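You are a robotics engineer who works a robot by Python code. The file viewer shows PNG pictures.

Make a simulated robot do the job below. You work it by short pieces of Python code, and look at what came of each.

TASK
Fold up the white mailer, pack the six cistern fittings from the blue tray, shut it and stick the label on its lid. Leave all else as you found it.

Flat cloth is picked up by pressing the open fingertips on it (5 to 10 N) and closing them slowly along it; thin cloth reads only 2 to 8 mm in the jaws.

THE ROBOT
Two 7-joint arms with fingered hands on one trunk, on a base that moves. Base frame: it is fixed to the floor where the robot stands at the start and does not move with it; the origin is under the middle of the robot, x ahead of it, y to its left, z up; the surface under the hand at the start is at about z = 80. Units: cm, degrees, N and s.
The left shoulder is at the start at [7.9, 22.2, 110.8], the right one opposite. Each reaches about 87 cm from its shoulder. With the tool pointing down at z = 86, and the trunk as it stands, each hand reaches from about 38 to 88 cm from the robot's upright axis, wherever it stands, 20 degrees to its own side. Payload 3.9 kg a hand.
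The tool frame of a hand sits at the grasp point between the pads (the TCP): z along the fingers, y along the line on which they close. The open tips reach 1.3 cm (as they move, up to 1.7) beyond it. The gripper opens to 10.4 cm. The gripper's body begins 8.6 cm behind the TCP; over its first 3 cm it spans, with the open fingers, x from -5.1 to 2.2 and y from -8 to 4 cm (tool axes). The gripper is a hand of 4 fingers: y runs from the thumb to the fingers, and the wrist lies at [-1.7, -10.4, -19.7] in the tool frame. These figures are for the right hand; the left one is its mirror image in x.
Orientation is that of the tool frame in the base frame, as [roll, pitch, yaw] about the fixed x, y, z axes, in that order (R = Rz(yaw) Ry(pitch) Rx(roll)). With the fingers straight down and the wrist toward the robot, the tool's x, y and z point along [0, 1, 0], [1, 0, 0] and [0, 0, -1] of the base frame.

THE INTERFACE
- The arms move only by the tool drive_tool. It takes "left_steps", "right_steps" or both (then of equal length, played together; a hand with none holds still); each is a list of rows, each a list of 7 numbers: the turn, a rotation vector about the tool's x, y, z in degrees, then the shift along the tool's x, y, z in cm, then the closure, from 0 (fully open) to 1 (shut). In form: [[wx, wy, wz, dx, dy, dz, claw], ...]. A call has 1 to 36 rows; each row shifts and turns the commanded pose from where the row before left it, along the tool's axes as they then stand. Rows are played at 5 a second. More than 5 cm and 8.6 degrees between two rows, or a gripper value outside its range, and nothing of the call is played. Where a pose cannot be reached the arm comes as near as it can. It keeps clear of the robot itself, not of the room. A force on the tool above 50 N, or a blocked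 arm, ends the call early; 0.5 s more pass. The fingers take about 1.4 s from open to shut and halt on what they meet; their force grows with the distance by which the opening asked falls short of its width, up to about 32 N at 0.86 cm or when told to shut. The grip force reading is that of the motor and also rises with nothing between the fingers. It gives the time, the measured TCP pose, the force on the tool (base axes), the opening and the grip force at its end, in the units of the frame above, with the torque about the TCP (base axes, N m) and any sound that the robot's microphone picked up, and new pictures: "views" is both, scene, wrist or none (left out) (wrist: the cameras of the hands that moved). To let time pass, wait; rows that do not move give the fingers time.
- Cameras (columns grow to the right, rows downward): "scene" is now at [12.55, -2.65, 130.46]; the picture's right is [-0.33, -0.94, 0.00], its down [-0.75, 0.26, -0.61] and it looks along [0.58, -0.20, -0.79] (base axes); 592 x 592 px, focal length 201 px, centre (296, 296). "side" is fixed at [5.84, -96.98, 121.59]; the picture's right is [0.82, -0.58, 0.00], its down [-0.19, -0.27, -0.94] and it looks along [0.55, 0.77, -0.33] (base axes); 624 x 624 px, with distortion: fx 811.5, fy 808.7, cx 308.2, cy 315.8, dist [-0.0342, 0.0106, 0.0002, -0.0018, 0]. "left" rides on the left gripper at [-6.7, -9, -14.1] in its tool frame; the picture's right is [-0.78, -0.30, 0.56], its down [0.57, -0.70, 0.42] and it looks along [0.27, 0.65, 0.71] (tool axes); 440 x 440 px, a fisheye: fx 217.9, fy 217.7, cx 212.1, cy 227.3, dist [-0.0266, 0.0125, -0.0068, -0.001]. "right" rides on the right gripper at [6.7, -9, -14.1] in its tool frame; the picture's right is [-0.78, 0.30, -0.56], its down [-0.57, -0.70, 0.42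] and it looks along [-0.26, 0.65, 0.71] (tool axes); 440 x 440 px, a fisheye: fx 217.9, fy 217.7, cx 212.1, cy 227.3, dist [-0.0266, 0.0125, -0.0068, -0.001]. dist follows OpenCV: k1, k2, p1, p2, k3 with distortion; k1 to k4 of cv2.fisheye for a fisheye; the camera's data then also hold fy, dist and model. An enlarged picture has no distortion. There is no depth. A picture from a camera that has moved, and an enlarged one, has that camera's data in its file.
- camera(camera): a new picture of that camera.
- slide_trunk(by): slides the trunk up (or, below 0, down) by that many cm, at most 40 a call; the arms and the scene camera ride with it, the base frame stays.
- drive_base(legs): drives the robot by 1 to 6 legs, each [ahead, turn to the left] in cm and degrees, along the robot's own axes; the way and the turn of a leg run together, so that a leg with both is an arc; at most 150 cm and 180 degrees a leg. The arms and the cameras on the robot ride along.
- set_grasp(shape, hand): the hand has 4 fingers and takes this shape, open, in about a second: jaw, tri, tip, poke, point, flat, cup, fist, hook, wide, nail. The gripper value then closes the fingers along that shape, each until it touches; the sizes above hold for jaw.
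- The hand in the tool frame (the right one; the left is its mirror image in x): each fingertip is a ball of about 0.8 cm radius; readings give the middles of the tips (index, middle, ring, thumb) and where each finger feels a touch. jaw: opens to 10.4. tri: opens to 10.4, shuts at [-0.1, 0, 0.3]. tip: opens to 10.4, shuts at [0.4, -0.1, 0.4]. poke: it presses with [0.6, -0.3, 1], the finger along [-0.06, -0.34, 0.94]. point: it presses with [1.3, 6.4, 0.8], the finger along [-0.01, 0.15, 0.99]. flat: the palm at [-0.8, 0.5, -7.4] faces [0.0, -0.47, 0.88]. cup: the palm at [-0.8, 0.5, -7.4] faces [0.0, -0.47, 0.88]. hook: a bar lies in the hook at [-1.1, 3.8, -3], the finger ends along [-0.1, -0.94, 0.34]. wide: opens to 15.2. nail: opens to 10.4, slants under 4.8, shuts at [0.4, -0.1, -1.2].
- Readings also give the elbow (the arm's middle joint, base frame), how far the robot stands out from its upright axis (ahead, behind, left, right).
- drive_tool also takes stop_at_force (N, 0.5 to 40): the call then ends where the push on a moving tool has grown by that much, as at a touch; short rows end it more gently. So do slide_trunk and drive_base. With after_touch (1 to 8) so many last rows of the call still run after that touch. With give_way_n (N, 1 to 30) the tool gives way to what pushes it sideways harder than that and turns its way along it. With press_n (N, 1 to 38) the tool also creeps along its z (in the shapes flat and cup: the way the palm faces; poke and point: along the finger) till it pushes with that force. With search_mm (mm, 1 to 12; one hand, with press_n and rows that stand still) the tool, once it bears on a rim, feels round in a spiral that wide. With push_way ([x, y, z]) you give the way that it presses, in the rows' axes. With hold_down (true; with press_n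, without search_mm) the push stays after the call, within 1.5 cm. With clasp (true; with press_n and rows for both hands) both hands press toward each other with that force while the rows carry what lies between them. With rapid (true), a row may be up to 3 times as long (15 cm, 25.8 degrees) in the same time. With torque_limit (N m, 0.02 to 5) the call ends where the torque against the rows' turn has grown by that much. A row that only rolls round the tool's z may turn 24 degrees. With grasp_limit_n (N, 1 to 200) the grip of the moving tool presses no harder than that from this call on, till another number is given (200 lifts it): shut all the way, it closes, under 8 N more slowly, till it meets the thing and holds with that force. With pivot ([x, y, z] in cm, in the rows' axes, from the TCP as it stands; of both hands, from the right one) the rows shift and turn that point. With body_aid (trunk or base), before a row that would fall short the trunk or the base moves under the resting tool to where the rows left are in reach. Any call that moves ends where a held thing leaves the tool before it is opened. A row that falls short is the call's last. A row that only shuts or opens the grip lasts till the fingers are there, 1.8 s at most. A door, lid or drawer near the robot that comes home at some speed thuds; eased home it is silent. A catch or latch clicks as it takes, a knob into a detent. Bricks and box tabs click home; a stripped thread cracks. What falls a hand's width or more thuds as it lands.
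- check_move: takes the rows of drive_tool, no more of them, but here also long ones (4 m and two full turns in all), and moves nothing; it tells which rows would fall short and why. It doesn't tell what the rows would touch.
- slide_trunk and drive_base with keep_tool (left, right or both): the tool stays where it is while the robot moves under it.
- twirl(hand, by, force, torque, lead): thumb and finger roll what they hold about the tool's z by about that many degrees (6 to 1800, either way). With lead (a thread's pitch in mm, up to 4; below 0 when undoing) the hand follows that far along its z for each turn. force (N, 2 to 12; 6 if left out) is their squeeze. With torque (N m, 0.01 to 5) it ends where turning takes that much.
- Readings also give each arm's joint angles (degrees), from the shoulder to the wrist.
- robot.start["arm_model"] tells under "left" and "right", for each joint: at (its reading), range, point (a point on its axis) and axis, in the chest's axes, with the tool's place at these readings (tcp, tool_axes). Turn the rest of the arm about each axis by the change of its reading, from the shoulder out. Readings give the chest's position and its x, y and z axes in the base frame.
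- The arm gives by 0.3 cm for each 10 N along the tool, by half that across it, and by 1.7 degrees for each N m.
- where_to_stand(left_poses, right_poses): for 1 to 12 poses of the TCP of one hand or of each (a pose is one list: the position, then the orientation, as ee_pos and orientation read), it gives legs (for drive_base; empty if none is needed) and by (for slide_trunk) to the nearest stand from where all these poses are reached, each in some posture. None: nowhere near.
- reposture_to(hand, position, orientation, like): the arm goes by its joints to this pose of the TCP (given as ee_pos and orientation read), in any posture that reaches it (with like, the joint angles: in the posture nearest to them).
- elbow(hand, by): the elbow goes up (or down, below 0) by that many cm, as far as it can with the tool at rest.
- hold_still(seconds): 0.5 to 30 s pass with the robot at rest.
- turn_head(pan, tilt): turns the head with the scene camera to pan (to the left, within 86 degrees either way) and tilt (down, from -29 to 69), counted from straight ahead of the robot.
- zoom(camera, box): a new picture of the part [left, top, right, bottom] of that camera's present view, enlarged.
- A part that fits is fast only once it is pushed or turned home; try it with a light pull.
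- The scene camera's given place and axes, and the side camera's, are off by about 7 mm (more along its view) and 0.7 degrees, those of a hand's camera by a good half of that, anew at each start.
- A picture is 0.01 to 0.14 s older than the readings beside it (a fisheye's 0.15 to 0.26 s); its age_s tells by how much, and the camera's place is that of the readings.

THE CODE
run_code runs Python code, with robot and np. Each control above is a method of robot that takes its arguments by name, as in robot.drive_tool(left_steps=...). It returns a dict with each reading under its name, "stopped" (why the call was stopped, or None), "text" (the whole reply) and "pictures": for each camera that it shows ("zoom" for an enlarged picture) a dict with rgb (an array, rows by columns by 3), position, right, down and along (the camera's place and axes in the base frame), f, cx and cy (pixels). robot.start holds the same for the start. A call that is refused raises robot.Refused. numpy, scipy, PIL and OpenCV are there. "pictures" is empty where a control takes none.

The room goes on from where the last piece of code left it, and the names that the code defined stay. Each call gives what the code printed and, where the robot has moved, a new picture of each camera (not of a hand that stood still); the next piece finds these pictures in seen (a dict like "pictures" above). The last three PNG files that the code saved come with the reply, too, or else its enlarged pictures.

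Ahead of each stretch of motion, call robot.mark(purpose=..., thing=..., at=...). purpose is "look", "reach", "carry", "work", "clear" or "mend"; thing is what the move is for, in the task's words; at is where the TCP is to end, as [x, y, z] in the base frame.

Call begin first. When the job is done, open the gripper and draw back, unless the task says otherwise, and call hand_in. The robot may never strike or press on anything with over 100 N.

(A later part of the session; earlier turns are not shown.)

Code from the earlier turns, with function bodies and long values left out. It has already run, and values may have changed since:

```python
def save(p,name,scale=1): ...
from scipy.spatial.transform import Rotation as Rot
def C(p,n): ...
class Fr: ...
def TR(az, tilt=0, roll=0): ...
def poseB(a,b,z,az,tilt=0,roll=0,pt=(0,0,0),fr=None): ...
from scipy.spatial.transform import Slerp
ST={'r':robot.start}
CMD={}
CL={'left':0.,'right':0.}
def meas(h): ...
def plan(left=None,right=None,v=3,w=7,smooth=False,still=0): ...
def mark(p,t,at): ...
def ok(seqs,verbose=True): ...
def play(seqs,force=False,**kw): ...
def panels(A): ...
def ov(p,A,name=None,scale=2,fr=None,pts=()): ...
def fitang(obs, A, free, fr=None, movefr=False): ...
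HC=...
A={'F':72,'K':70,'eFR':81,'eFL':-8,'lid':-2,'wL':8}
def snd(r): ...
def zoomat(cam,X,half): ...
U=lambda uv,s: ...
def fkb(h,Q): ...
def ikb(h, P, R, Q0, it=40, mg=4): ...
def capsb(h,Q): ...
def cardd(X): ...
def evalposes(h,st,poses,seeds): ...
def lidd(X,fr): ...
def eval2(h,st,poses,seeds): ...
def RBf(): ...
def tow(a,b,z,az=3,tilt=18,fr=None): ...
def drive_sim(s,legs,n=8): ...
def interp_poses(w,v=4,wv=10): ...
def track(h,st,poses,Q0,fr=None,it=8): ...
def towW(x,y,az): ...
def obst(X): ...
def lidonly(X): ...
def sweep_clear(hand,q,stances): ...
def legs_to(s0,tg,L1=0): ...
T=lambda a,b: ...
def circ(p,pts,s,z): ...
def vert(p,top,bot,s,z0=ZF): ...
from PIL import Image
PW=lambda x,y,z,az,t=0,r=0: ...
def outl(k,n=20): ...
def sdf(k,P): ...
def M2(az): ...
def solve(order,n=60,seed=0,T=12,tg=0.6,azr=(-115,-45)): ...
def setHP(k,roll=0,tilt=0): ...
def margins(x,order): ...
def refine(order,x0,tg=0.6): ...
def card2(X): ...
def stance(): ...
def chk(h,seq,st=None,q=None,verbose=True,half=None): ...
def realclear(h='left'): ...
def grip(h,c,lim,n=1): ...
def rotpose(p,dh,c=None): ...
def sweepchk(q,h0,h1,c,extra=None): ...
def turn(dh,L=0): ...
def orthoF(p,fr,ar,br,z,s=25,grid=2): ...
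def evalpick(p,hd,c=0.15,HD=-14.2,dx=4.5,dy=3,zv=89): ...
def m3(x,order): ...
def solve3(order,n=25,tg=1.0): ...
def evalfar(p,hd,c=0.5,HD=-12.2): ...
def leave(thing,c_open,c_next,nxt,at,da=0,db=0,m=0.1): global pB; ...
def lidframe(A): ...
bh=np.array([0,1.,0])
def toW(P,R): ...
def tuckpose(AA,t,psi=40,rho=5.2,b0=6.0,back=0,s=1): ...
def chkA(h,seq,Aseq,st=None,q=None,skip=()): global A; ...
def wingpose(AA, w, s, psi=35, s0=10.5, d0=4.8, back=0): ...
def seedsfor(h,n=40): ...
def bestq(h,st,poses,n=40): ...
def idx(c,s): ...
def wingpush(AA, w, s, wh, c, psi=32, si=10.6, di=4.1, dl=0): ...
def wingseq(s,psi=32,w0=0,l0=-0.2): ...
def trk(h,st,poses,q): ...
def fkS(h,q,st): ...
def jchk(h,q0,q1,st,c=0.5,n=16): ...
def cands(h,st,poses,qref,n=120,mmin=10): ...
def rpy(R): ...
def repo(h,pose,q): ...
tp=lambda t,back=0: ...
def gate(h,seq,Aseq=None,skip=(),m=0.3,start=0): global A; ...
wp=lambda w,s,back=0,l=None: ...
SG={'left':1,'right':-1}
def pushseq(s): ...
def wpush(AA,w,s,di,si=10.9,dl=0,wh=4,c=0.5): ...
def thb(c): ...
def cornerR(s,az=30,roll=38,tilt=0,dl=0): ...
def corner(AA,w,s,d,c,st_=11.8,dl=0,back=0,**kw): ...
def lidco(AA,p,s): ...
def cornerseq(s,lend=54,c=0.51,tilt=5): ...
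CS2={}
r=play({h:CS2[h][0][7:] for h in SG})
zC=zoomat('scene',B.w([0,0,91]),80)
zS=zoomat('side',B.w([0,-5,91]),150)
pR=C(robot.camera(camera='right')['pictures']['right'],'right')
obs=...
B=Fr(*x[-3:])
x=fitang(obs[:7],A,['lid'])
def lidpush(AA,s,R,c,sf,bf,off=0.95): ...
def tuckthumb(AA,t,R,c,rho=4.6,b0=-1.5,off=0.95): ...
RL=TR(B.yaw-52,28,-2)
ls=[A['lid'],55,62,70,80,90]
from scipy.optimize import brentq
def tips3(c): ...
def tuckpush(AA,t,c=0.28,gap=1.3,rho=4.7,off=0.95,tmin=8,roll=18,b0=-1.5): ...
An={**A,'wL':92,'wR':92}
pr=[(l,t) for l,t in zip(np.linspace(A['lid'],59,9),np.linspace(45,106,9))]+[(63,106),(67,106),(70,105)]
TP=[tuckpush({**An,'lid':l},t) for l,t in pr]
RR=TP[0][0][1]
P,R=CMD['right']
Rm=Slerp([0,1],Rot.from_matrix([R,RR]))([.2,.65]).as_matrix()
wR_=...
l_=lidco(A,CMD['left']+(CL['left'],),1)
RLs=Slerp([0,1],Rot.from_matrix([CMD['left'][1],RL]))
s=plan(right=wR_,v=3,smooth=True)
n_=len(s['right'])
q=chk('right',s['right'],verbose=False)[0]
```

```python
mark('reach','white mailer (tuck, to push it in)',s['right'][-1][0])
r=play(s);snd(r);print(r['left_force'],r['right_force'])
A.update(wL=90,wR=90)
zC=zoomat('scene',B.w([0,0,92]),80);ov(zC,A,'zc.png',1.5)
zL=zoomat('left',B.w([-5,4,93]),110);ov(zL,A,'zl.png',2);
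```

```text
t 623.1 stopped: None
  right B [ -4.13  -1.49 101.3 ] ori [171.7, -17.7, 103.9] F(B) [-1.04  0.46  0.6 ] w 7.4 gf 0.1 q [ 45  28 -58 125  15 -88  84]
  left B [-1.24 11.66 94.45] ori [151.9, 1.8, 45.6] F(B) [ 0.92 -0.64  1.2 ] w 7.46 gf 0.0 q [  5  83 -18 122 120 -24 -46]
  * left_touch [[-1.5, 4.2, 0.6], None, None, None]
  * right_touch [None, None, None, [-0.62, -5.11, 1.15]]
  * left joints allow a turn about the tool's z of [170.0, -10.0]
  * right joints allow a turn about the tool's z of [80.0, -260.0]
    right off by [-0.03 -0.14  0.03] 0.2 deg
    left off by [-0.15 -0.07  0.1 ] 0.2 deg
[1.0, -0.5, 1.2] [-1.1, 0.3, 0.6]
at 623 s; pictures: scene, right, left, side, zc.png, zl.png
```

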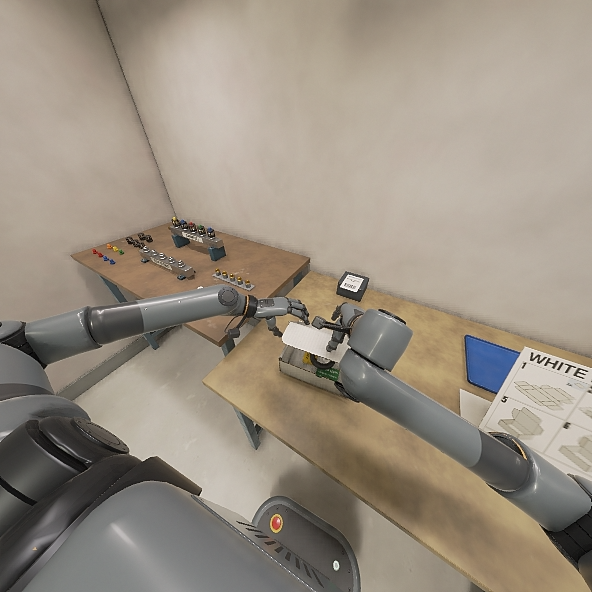

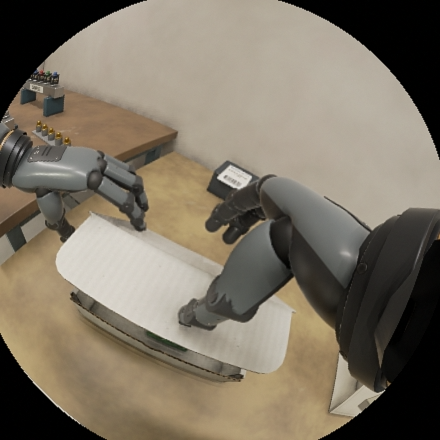

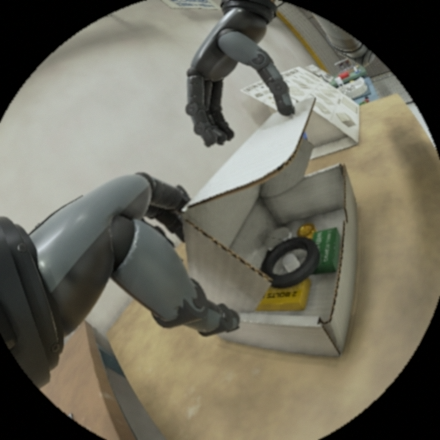

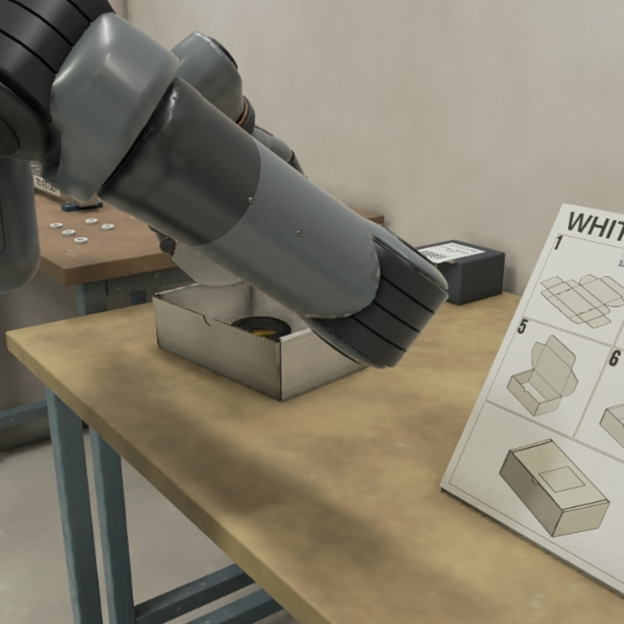

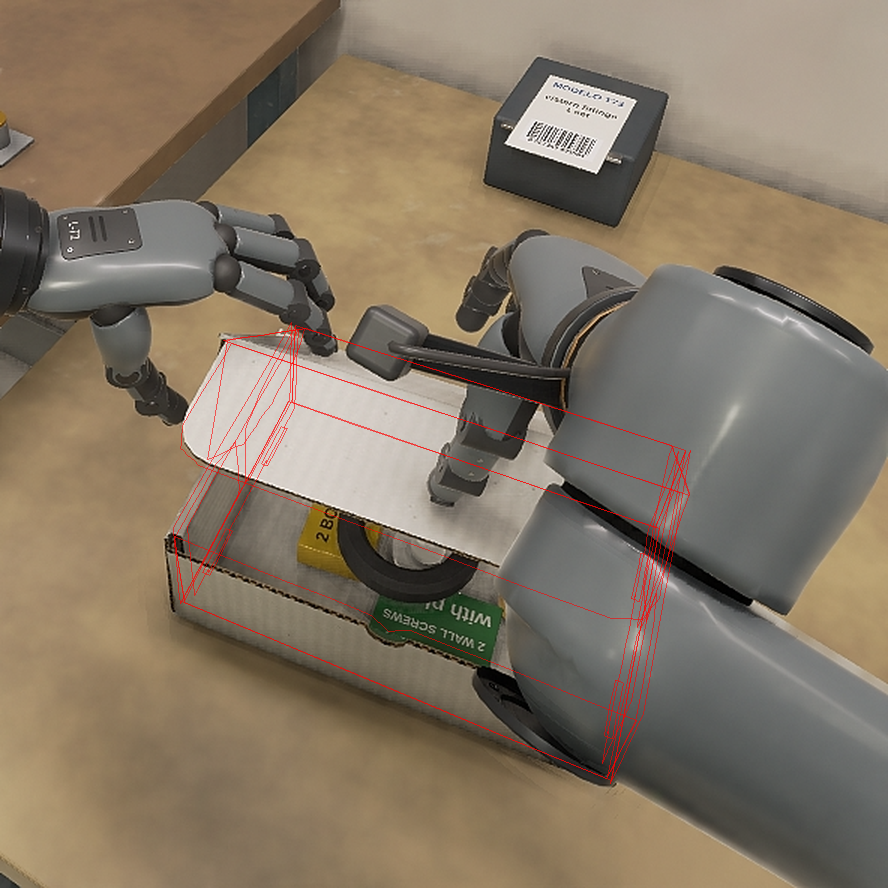

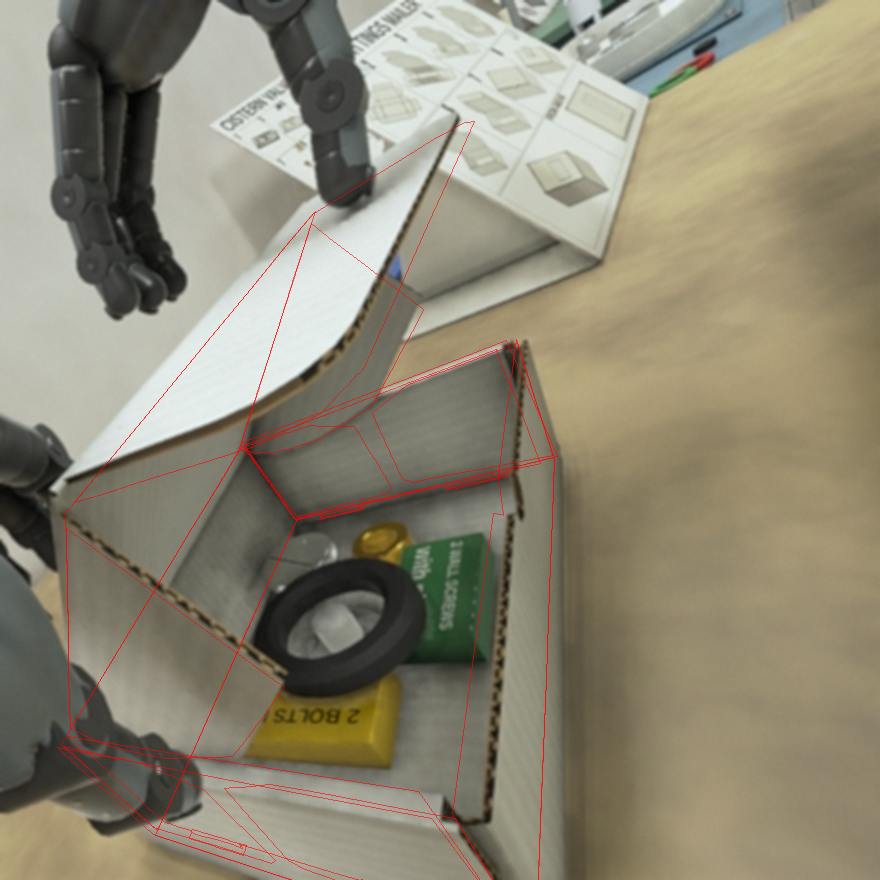

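```python
pR=C(robot.camera(camera='right')['pictures']['right'],'right')
obs=[(zL,'F',5,(487,823),2),(zL,'F',1,(523,343),2),(zL,'base',0,(557,456),2),(zL,'lid',2,(57,494),2),(zC,'F',5,(167,548),1.5),(zC,'base',3,(175,610),1.5),(zC,'lid',2,(221,338),1.5),(pR,'F',1,(243,376),1),(pR,'lid',1,(293,309),1),(pR,'lid',2,(91,213),1)]
x=fitang(obs,A,['lid'],movefr=True);B=Fr(*x[-3:]);A['lid']=x[0]
print('left',lidco(A,CMD['left']+(CL['left'],),1),'thumb',B.l(CMD['right'][0]+CMD['right'][1]@thb(0.28)),B.l(TP[0][0][0]+TP[0][0][1]@thb(0.28)))
An={**A}
pr=[(l,t) for l,t in zip(np.linspace(A['lid'],58,11),np.linspace(45,107,11))][1:]
AS=[{**An,'lid':l,'tuck':t} for l,t in pr]
l_=lidco(A,CMD['left']+(CL['left'],),1);RL=CMD['left'][1]
seq={'right':[tuckpush(a,a['tuck'],off=1.3-0.35*min(1,(a['tuck']-45)/30))[0] for a in AS],'left':[lidpush(a,1,RL,0.25,l_[0],l_[2],off=-l_[1]) for a in AS]}
for h in SG: print('  first step',np.linalg.norm(seq[h][0][0]-CMD[h][0]).round(2))
gate('right',seq['right'],AS,skip=('tuck','lid'));gate('left',seq['left'],AS,skip=('lid',))
mark('work','white mailer (push the tuck in)',seq['right'][-1][0])
r=play(seq);snd(r);print(r['left_force'],r['right_force'])
A.update(lid=58,tuck=106)
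zL=zoomat('left',B.w([-5,4,91]),100);ov(zL,A,'zl.png',2)
zR=zoomat('right',B.w([-8,-1,89]),130);ov(zR,A,'zr.png',2);
```

```text
{'lid': np.float64(46.7)} [60.12 -8.64  9.88] res 0.44
left [10.92 -0.76  7.46] thumb [ -8.19  -1.51 100.39] [-8.15 -1.51 99.74]
  first step 0.21
  first step 0.53
right gate err 0.0 q [ 38.  30. -66. 120.   1. -74.  86.] {}
left gate err 0.0 q [  1.  83. -18. 123. 121. -23. -49.] {'tuck': (2.1, 'hand', 27, 0), 'sL': (1.9, 'hand', 18, 9), 'inL': (2.4, 'hand', 18, 9), 'wL': (2.0, 'hand', 18, 0)}
t 625.6 stopped: None
  right B [-3.24 -1.42 94.19] ori [166.4, -17.3, 107.2] F(B) [-0.88 -0.96  1.6 ] w 7.42 gf 0.0 q [ 39  30 -66 120   1 -75  86]
  left B [-2.04 11.54 92.91] ori [151.9, 1.8, 45.3] F(B) [-0.74  0.43 -0.3 ] w 7.59 gf 0.0 q [  1  83 -17 123 121 -23 -49]
  * right_touch [None, None, None, [-0.22, -4.15, 0.86]]
  * left joints allow a turn about the tool's z of [170.0, -10.0]
  * right joints allow a turn about the tool's z of [60.0, -200.0]
    right off by [-0.07 -0.06  0.13] 0.3 deg
    left off by [-0.19  0.01  0.15] 0.2 deg
[-0.8, 0.3, -0.3] [-0.7, -1.1, 1.6]
at 626 s; pictures: scene, right, left, side, zl.png, zr.png
```

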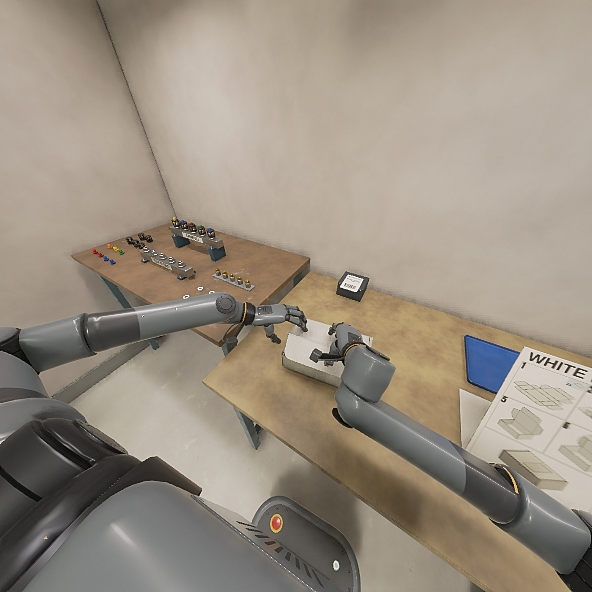

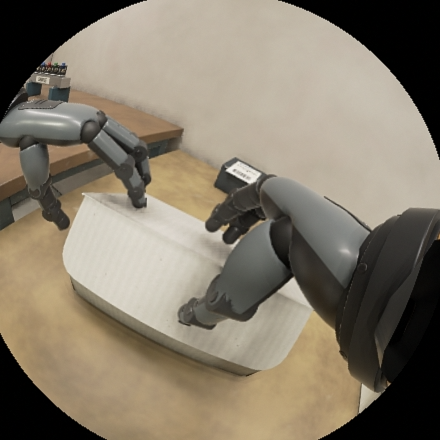

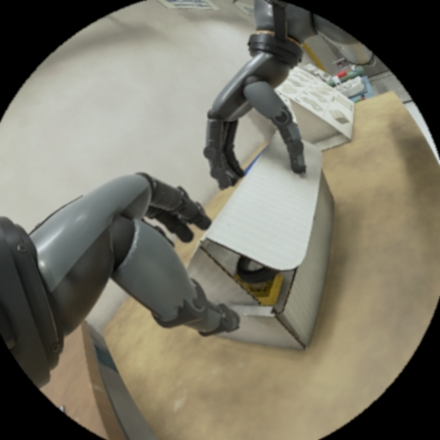

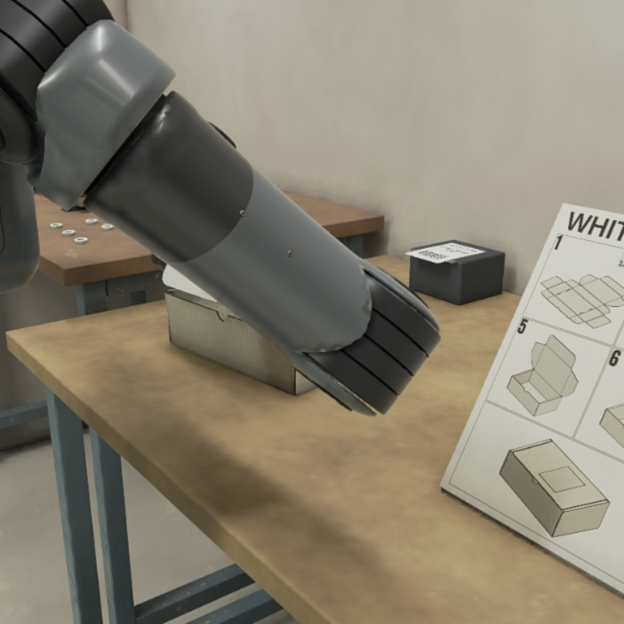

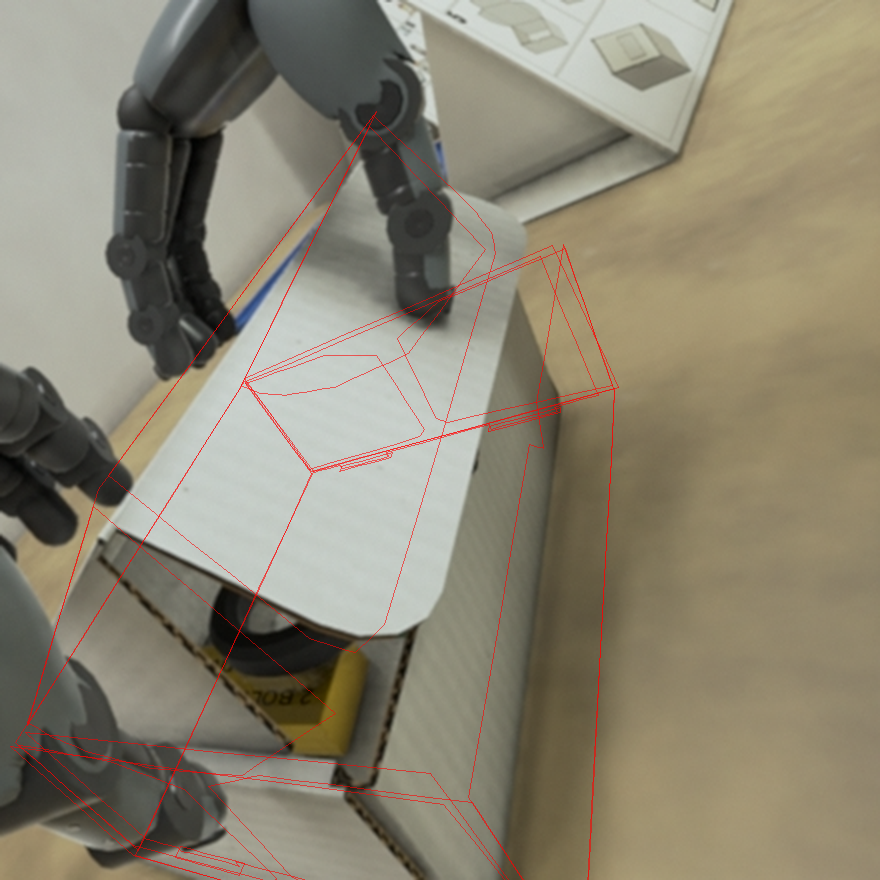

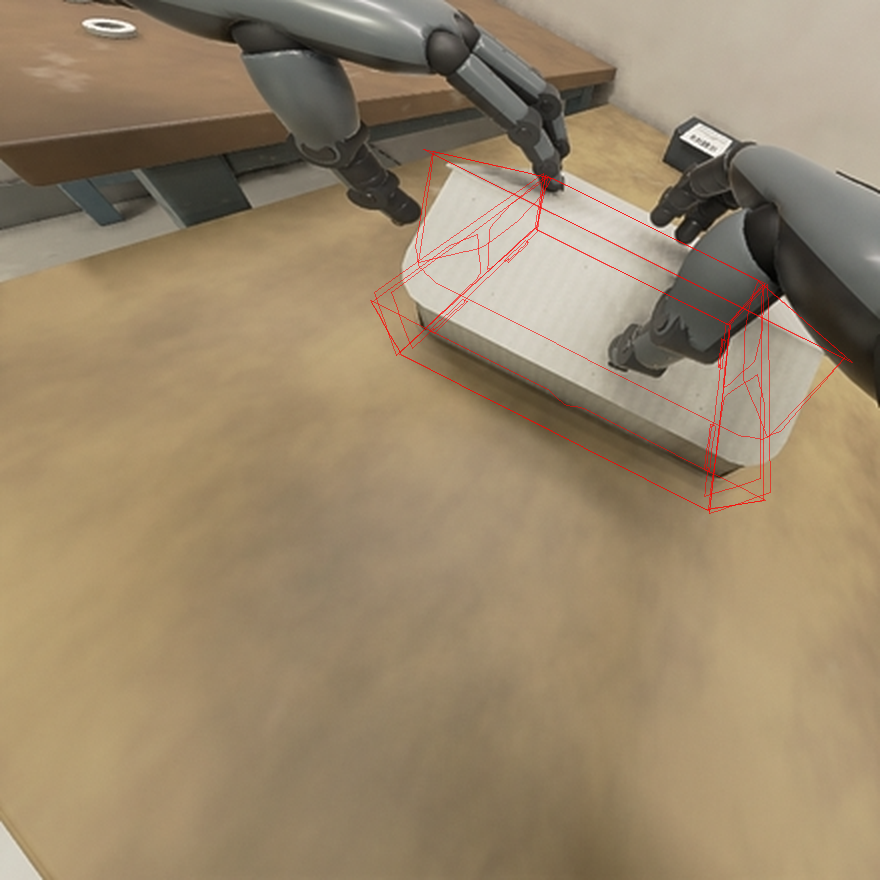

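```python
Xc=B.w([0,0,88])
zS=zoomat('side',Xc,130);zC=zoomat('scene',Xc,75)
pl=C(snd(robot.camera(camera='left'))['pictures']['left'],'left');pr=C(snd(robot.camera(camera='right'))['pictures']['right'],'right')
save(zS,'s.png',1.5);save(zC,'c.png',1.5)
im=Image.new('RGB',(1760,880));im.paste(Image.fromarray(pl['rgb']).resize((880,880),Image.LANCZOS),(0,0));im.paste(Image.fromarray(pr['rgb']).resize((880,880),Image.LANCZOS),(880,0));im.save('lr.png')
print(zS['rgb'].shape,zC['rgb'].shape)
```

```text
(624, 624, 3) (592, 592, 3)
at 626 s; pictures: s.png, c.png, lr.png
```

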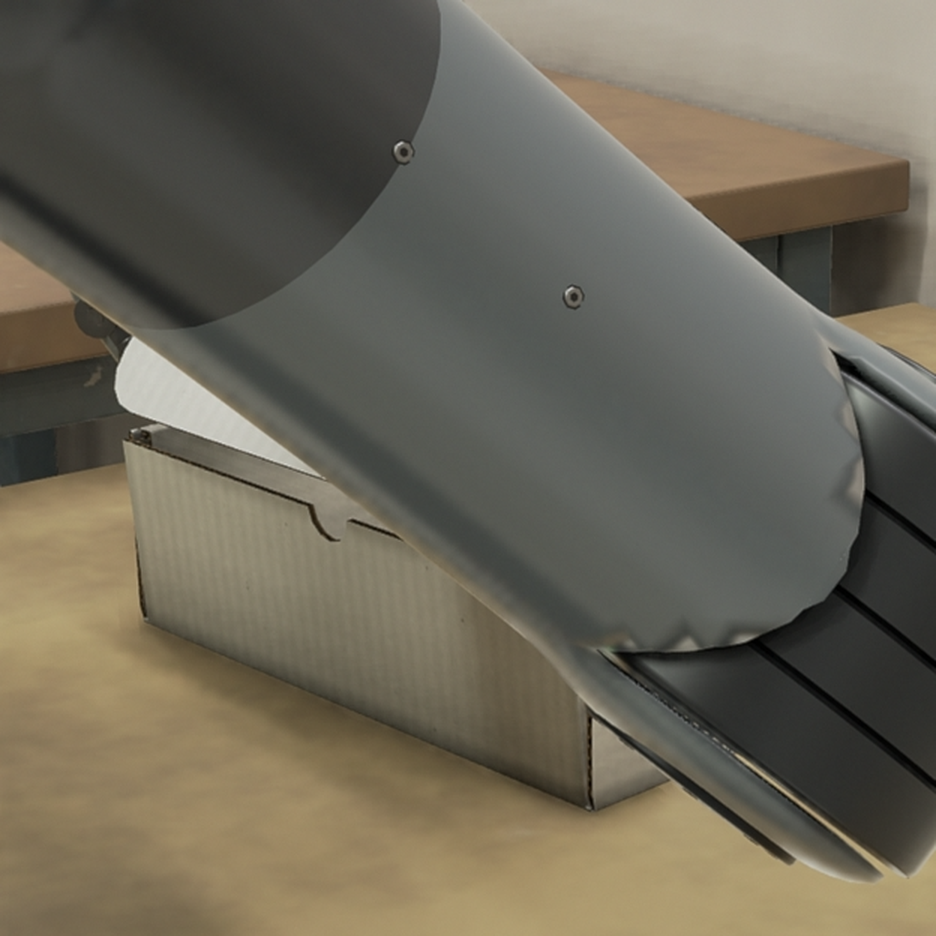

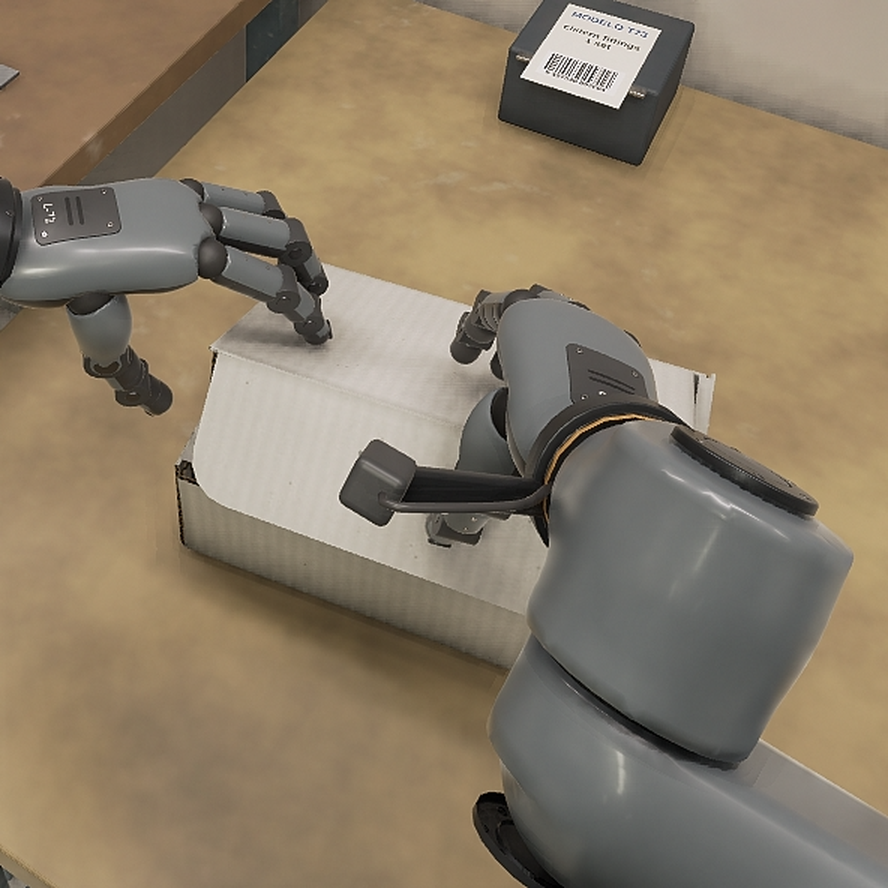

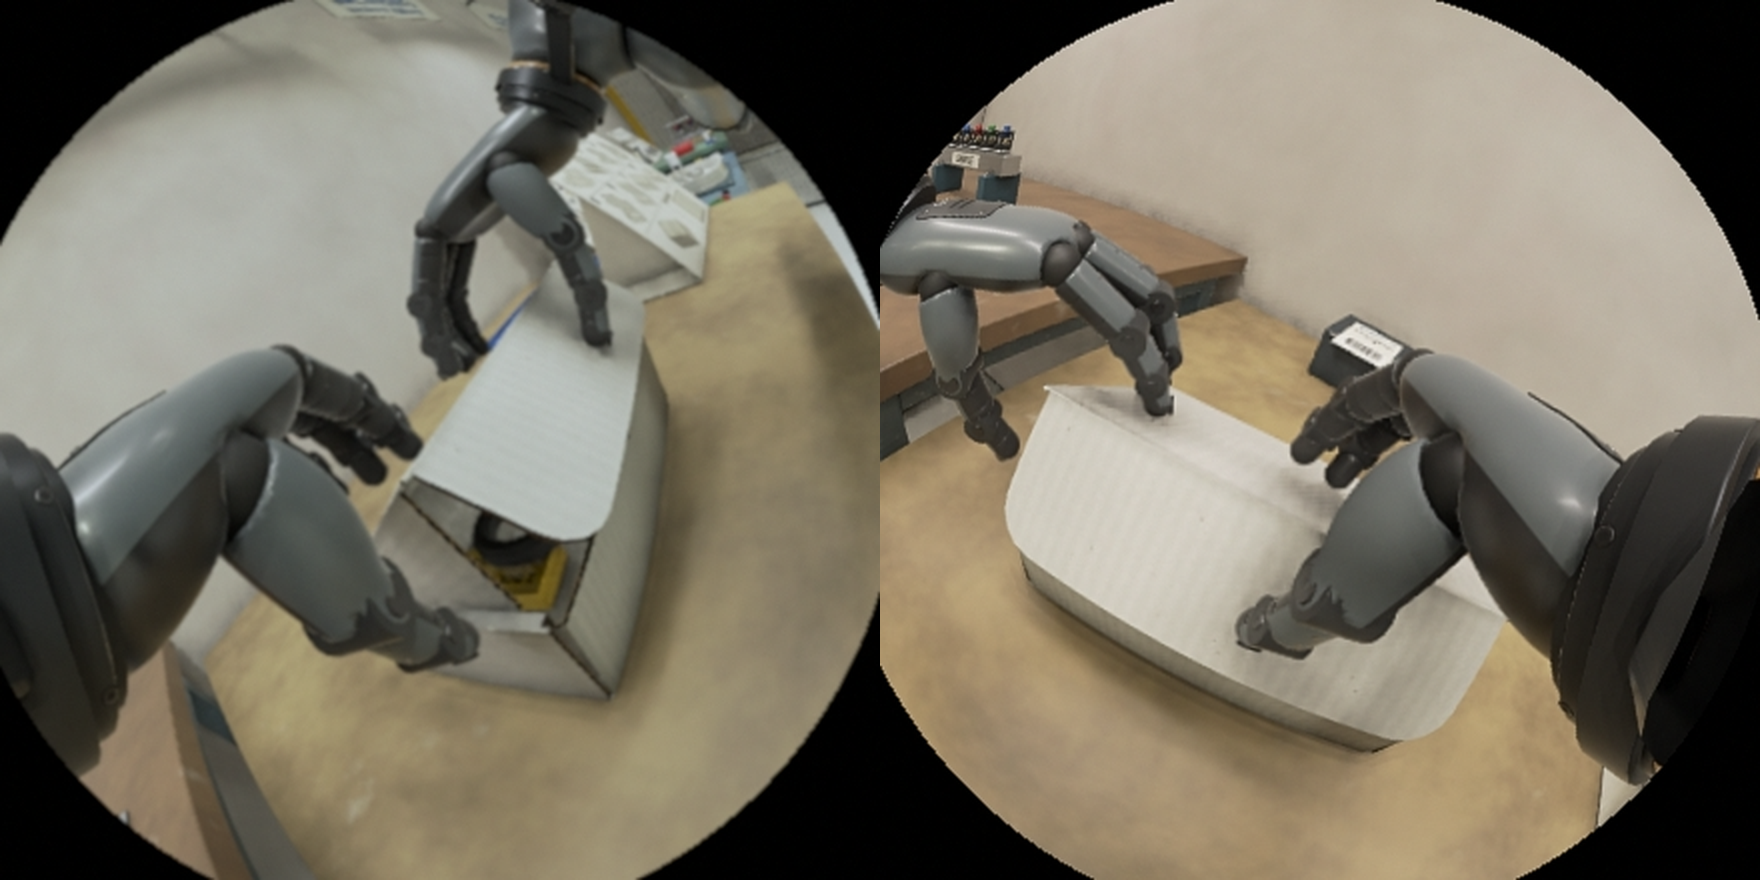

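```python
obs=[(zS,'base',0,(590,808),1.5),(zS,'base',3,(146,620),1.5),(zS,'F',5,(123,441),1.5),
     (zC,'F',5,(176,466),1.5),(zC,'base',3,(183,545),1.5),(zC,'lid',2,(213,348),1.5),(zC,'K',1,(714,375),1.5),
     (pr,'lid',2,(166,387),2),(pr,'base',3,(148,577),2),(pr,'base',0,(490,751),2),
     (pl,'lid',2,(403,482),2),(pl,'F',5,(553,628),2),(pl,'base',3,(612,695),2),
     (zC,'tuck',5,(201,487),1.5),(pl,'tuck',5,(586,538),2),(zS,'tuck',5,(119,403),1.5),(pr,'tuck',5,(133,540),2),(pr,'tuck',2,(565,732),2)]
x=fitang(obs,A,['F','lid','tuck'],movefr=True)
Bold=B
B=Fr(*x[-3:]);A={**A,'F':x[0],'lid':x[1],'tuck':x[2]}
print(Bold.l(B.o))
im=Image.new('RGB',(1760,880));im.paste(ov(pl,A),(0,0));im.paste(ov(pr,A),(880,0));im.save('lr.png')
ov(zS,A,'s.png',1.5);ov(zC,A,'c.png',1.5)
P=panels(A)[0]
for k in('lid','tuck','F','wL'):print(k,P[k].round(1).tolist())
r=ST['r']
for h in('left','right'):print(h,B.l(np.array(r[h+'_fingertips']) ) if not isinstance(r[h+'_fingertips'],(str,dict)) else r[h+'_fingertips'])
```

```text
{'F': np.float64(87.7), 'lid': np.float64(63.6), 'tuck': np.float64(77.1)} [62.29 -8.39 10.22] res 0.98
[ 2.19 -0.13  0.  ]
lid [[8.5, -11.8, 88.0], [-6.1, -11.8, 95.6], [-6.1, 11.8, 95.6], [8.5, 11.8, 88.0]]
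tuck [[-6.1, -11.3, 95.6], [-9.7, -11.3, 91.4], [-10.5, -10.8, 90.5], [-10.8, -9.6, 90.1], [-10.8, 9.6, 90.1], [-10.5, 10.8, 90.5], [-9.7, 11.3, 91.4], [-6.1, 11.3, 95.6]]
F [[-8.4, -12.6, 80.2], [-8.7, -12.6, 88.1], [-8.7, -1.1, 88.1], [-8.7, 0.0, 87.0], [-8.7, 1.1, 88.1], [-8.7, 12.6, 88.1], [-8.4, 12.6, 80.2]]
wL [[8.3, 11.8, 88.2], [7.5, 11.8, 87.2], [6.3, 11.8, 86.3], [3.3, 11.8, 85.4], [-1.1, 11.8, 85.3], [-6.6, 11.8, 88.1], [-5.6, 11.8, 95.4]]
left [[-60.13  24.07   0.38]
 [-57.91  23.81   0.45]
 [-55.71  23.39  -0.04]
 [-60.66  14.67   0.3 ]]
right [[-57.91  23.52   0.35]
 [-60.06  23.93   0.37]
 [-62.24  24.3    0.02]
 [-60.68  14.91   0.27]]
at 626 s; pictures: lr.png, s.png, c.png
```

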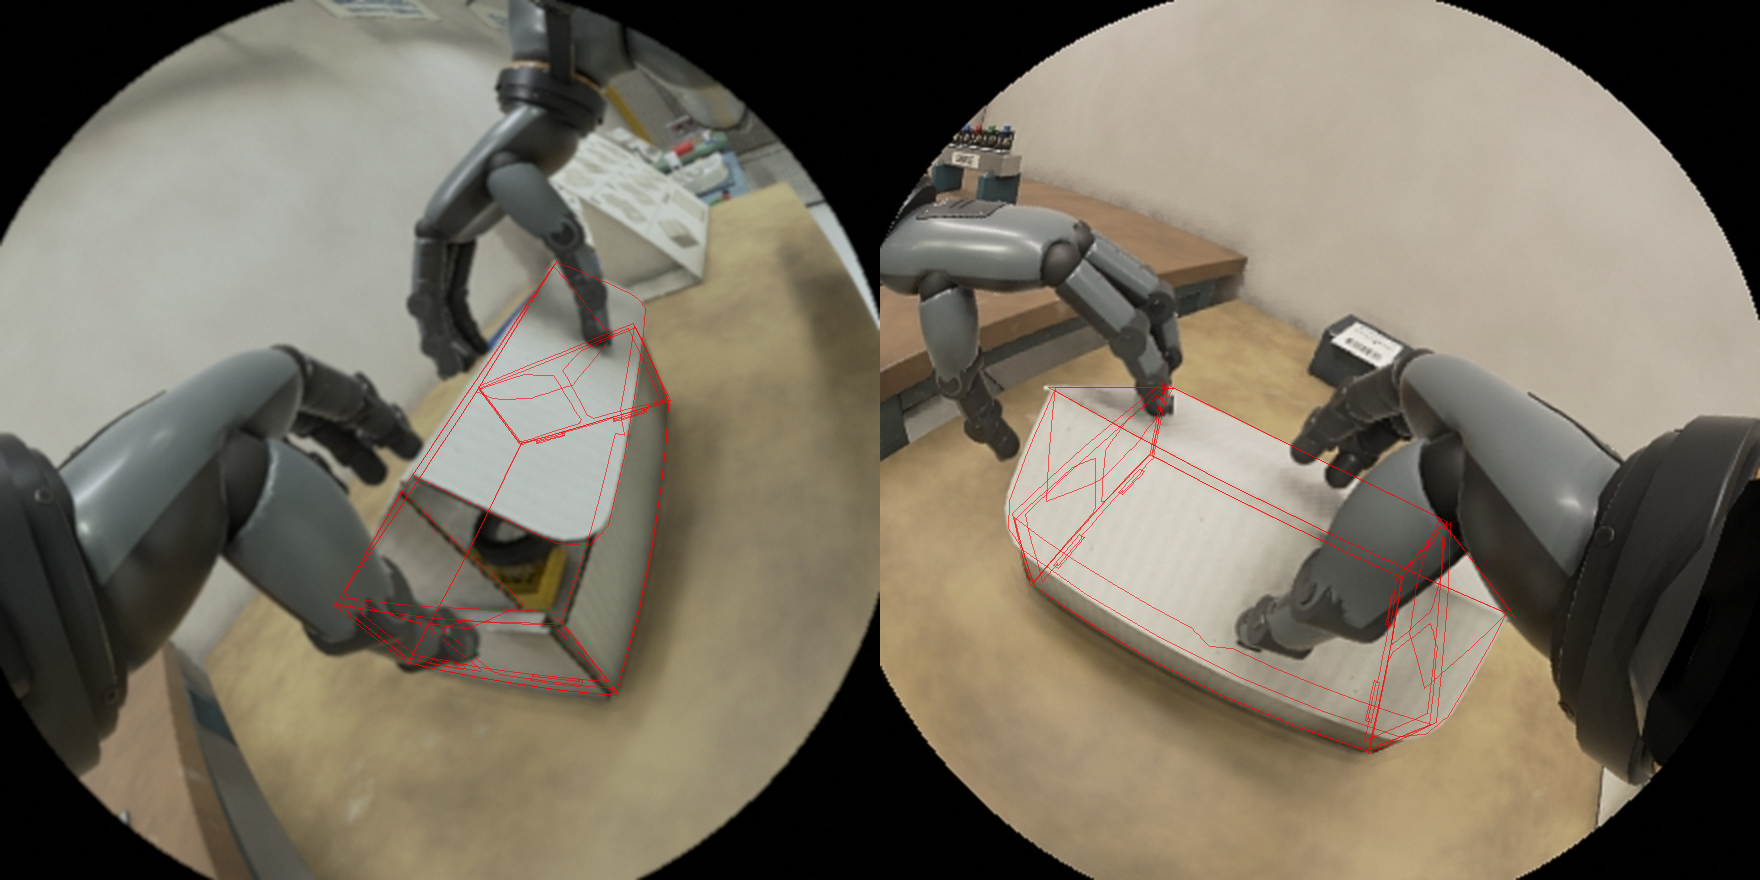

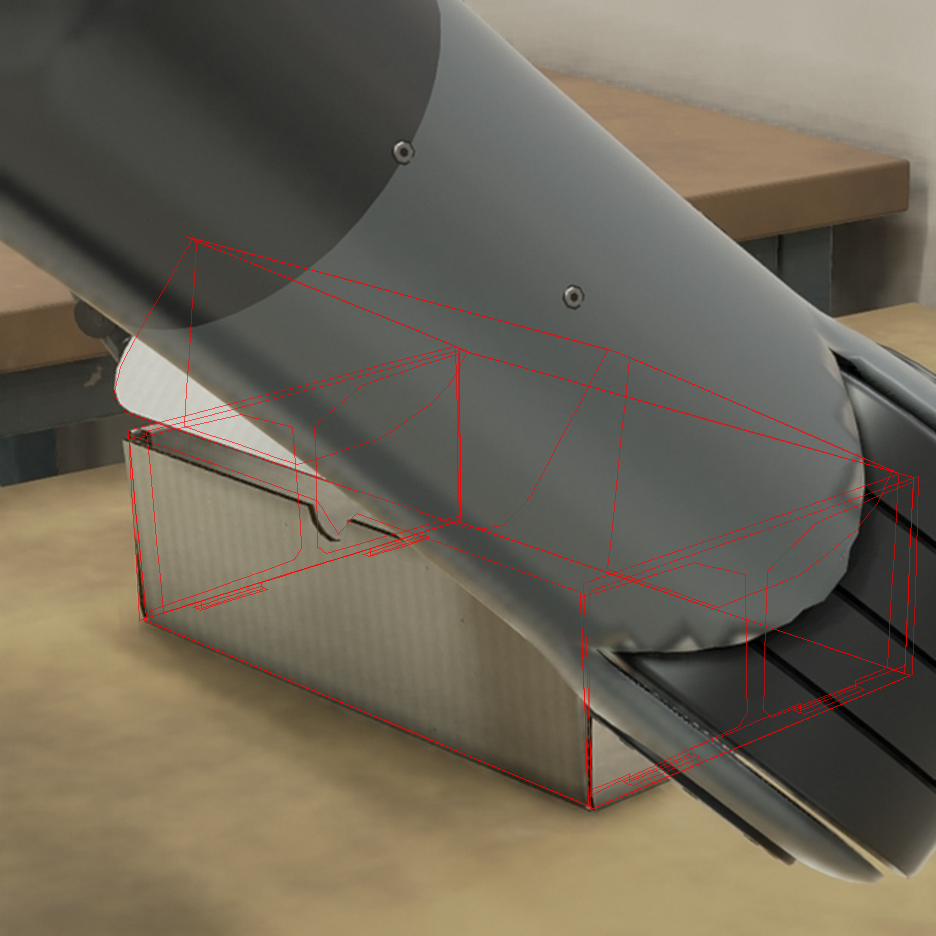

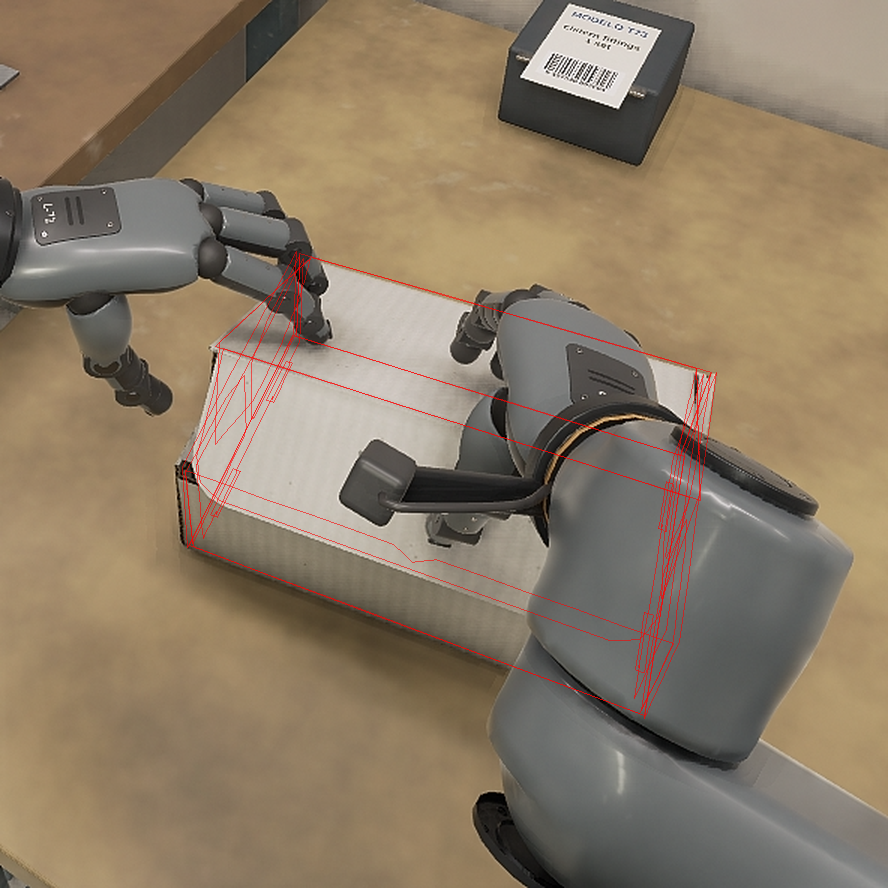

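```python
print(stance());print(ST['r'].get('text','')[:1500])
pR=meas('right');pLh=meas('left')
Xt=B.l(pR[0]+pR[1]@thb(0.28));print('thumb',Xt)
o,u,n=lidframe(A);t=np.radians(A['tuck']);ut=u*np.cos(t)+n*np.sin(t);mt=u*np.sin(t)-n*np.cos(t)
print('rho',(Xt-o-16.5*u)@ut,'off',(Xt-o-16.5*u)@mt)
print('left idx',B.l(pLh[0]+pLh[1]@idx(0.25,1)),'thumb',B.l(pLh[0]+pLh[1]@thb(0.25)))
for az,tl,ro in[(-84,5,0),(-84,12,0),(-84,12,10),(-84,12,-10),(-84,20,0),(-84,20,10)]:
    c=0.1
    pb=poseB(9.65,0.5,86.6,az,tl,ro,pt=idx(c,1))+(c,)
    print(az,tl,ro,'TCP',B.l(pb[0]).round(1),'thumb',B.l(pb[0]+pb[1]@thb(c)).round(1),'wrist',B.l(pb[0]+pb[1]@[1.7,-10.4,-19.7]).round(1))
    chk('left',[pb])
print([ (np.round(a,1).tolist(),np.round(b,1).tolist(),r) for a,b,r in HC['jaw']])
```

```text
(8.89, -26.07, 7.6, 120.26)
time_s: 625.6
left_ee_pos: [56.13, 2.38, 92.91]
left_orientation: [151.9, 1.8, 45.3]
left_force: [-0.8, 0.3, -0.3]
left_torque: [0.01, 0.02, 0.01]
left_grip_width: 7.59
left_finger_force: 0.0
left_shape: jaw
left_fingertips: [[-1.15, 4.62, 0.38], [1.08, 4.76, 0.45], [3.31, 4.74, -0.04], [-0.01, -4.72, 0.3]]
left_joint angles: [0.8, 83.0, -16.7, 122.8, 120.7, -23.0, -48.7]
left_elbow: [12.15, 25.84, 116.03]
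right_ee_pos: [57.17, -10.59, 94.19]
right_orientation: [166.4, -17.3, 107.2]
right_force: [-0.7, -1.1, 1.6]
right_torque: [-0.01, 0.08, 0.01]
right_grip_width: 7.42
right_finger_force: 0.0
right_shape: jaw
right_fingertips: [[1.13, 4.48, 0.35], [-1.06, 4.5, 0.37], [-3.27, 4.48, 0.02], [-0.07, -4.49, 0.27]]
right_touch: [-, -, -, [-0.22, -4.15, 0.86]]
right_joint angles: [38.6, 30.5, -65.9, 120.1, 1.4, -74.8, 86.0]
right_elbow: [39.85, -54.75, 100.93]
left joints allow a turn about the tool's z of: [170.0, -10.0]
right joints allow a turn about the tool's z of: [60.0, -200.0]
trunk travel left (down, up): [-65.5, 28.5]
robot x, y, heading: [9.24, -25.91, 7.6]
stands out: [57.3, 23.5, 58.0, 38.8]
chest position: [8.89, -26.07, 120.26]
chest axes: [[0.991, 0.1338, 0.0003], [-0.1338, 0.991, -0.0001], [-0.0003, 0.0, 1.0]]
head pan, tilt: [25.0, 40.0]
thumb [-9.78 -1.39 92.92]
rho 4.446342882784106 off 1.0359003710323755
left idx [-2.55  7.61 94.79] thumb [-6.51 14.92 90.47]
-84 5 0 TCP [10.2  6.  86.5] thumb [ 9.7 11.4 85.8] wrist [ 10.7  18.2 105.2]
left err 0.0 mg 48 q [ 53.  45. -47.  68. 104. -67. -64.] {'K': (-0.1, ('hand', 0, 21)), 'lid': (-0.1, ('hand', 0, 21)), 'sL': (0.2, ('hand', 0, 21)), 'inL': (0.2, ('hand', 0, 21)), 'wL': (0.1, ('hand', 0, 21))}
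-84 12 0 TCP [10.3  5.9 85.9] thumb [ 9.7 11.2 84.5] wrist [ 10.5  20.3 103. ]
left err 0.0 mg 48 q [ 50.  43. -43.  64. 108. -67. -70.] {'K': (-0.5, ('hand', 0, 21)), 'lid': (-0.4, ('hand', 0, 21)), 'sL': (-0.2, ('hand', 0, 21)), 'inL': (-0.0, ('hand', 0, 21)), 'wL': (-0.1, ('hand', 0, 21))}
-84 12 10 TCP [10.2  6.  86. ] thumb [ 9.7 11.2 84.7] wrist [  6.9  20.  103.1]
left err 0.0 mg 60 q [ 44.  50. -43.  78. 104. -55. -69.] {'K': (-1.1, ('hand', 0, 21)), 'lid': (-1.0, ('hand', 0, 21)), 'sL': (-0.5, ('hand', 0, 21)), 'inL': (-0.6, ('hand', 0, 21)), 'wL': (-0.7, ('hand', 0, 21))}
-84 12 -10 TCP [10.3  5.9 85.6] thumb [ 9.7 11.1 84.3] wrist [ 13.9  20.5 102.2]
left err 0.0 mg 36 q [ 59.  34. -43.  42. 111. -79. -74.] {'K': (0.1, ('hand', 0, 0)), 'lid': (0.2, ('hand', 0, 21)), 'sL': (0.3, ('hand', 0, 21)), 'inL': (0.5, ('hand', 0, 21)), 'wL': (0.5, ('hand', 0, 21))}
-84 20 0 TCP [10.3  5.8 85.1] thumb [ 9.7 10.8 83. ] wrist [ 10.2  22.4 100.1]
left err 0.0 mg 46 q [ 48.  41. -37.  58. 113. -69. -78.] {'K': (-0.4, ('hand', 0, 21)), 'lid': (0.0, ('hand', 0, 1)), 'sL': (-0.2, ('hand', 0, 21)), 'inL': (0.0, ('hand', 0, 21)), 'wL': (0.2, ('hand', 0, 22))}
-84 20 10 TCP [10.2  5.8 85.3] thumb [ 9.7 10.8 83.2] wrist [  6.7  22.1 100.3]
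left err 0.0 mg 53 q [ 40.  47. -37.  74. 111. -56. -78.] {'K': (-1.0, ('hand', 0, 21)), 'lid': (-0.4, ('hand', 0, 22)), 'sL': (-0.6, ('hand', 0, 21)), 'inL': (-0.6, ('hand', 0, 21)), 'wL': (-0.4, ('hand', 0, 22))}
[([1.2, 5.9, 0.3], [1.2, 6.4, -2.5], 0.9), ([1.2, 6.4, -2.5], [1.2, 5.5, -5.4], 1.1), ([1.2, 5.5, -5.4], [1.1, 2.7, -9.0], 1.15), ([-3.5, 6.0, 0.0], [-3.4, 6.4, -2.8], 0.9), ([-3.4, 6.4, -2.8], [-3.4, 5.5, -5.4], 1.1), ([-3.4, 5.5, -5.4], [-3.3, 3.0, -8.5], 1.15), ([0.0, -6.0, 0.1], [0.0, -5.8, -3.0], 1.0), ([0.0, -5.8, -3.0], [0.0, -3.5, -9.0], 1.4), ([-3, 2, -9], [-2.5, -4.0, -12.0], 2.2), ([0.6, 2.0, -9.0], [0, -4, -11], 2.2), ([-1.1, 6.0, 0.4], [-1.1, 6.4, -2.5], 0.9)]
at 626 s; pictures: none, as the robot has not moved
```

```python
c=0.1
pb=poseB(9.8,0.5,86.9,-86,5,-3,pt=idx(c,1))+(c,)
p0=CMD['left'][:2]+(0.25,)
print(B.l(p0[0]))
w1=poseB(3.5,6.5,95.2,-66,20,0,pt=idx(0.2,1))+(0.2,)
w2=poseB(10.0,2.0,92.0,-82,8,-2,pt=idx(c,1))+(c,)
w3=poseB(10.5,0.7,88.3,-86,5,-3,pt=idx(c,1))+(c,)
s=plan(left=[w1,w2,w3,pb],v=1.6,w=5,smooth=True,still=1)
print(len(s['left']))
gate('left',s['left'][:-4],m=0.25)
chk('left',s['left'][-4:])
mark('mend','white mailer: brace its back wall',pb[0])
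r=play(s);realclear('left');print(r.get('left_touch'))
```

```text
[-3.96 11.68 92.76]
15
left gate err 0.0 q [ 55.  46. -43.  67. 106. -72. -62.] {'K': (1.5, 'hand', 18, 10), 'lid': (0.8, 'hand', 0, 0), 'sL': (1.4, 'hand', 18, 10), 'inL': (1.7, 'hand', 18, 10), 'wL': (1.7, 'hand', 18, 10)}
left err 0.0 mg 41 q [ 57.  41. -47.  59. 105. -72. -67.] {'K': (0.2, ('hand', 2, 0)), 'lid': (0.3, ('hand', 2, 1)), 'sL': (0.8, ('hand', 2, 21)), 'inL': (1.0, ('hand', 3, 21)), 'wL': (0.8, ('hand', 2, 21))}
t 629.6 stopped: None
  left B [10.61  5.93 86.97] ori [174.6, 3.2, 13.8] F(B) [-0.04 -0.2   0.6 ] w 9.26 gf 0.0 q [ 56  41 -46  60 105 -73 -67]
  * right_touch [None, None, None, [-0.21, -4.14, 0.79]]
  * left joints allow a turn about the tool's z of [20.0, -110.0]
    left off by [ 0.   -0.03  0.22] 0.5 deg
real card clearance 42.9 30
None
at 630 s; pictures: scene, left, side
```

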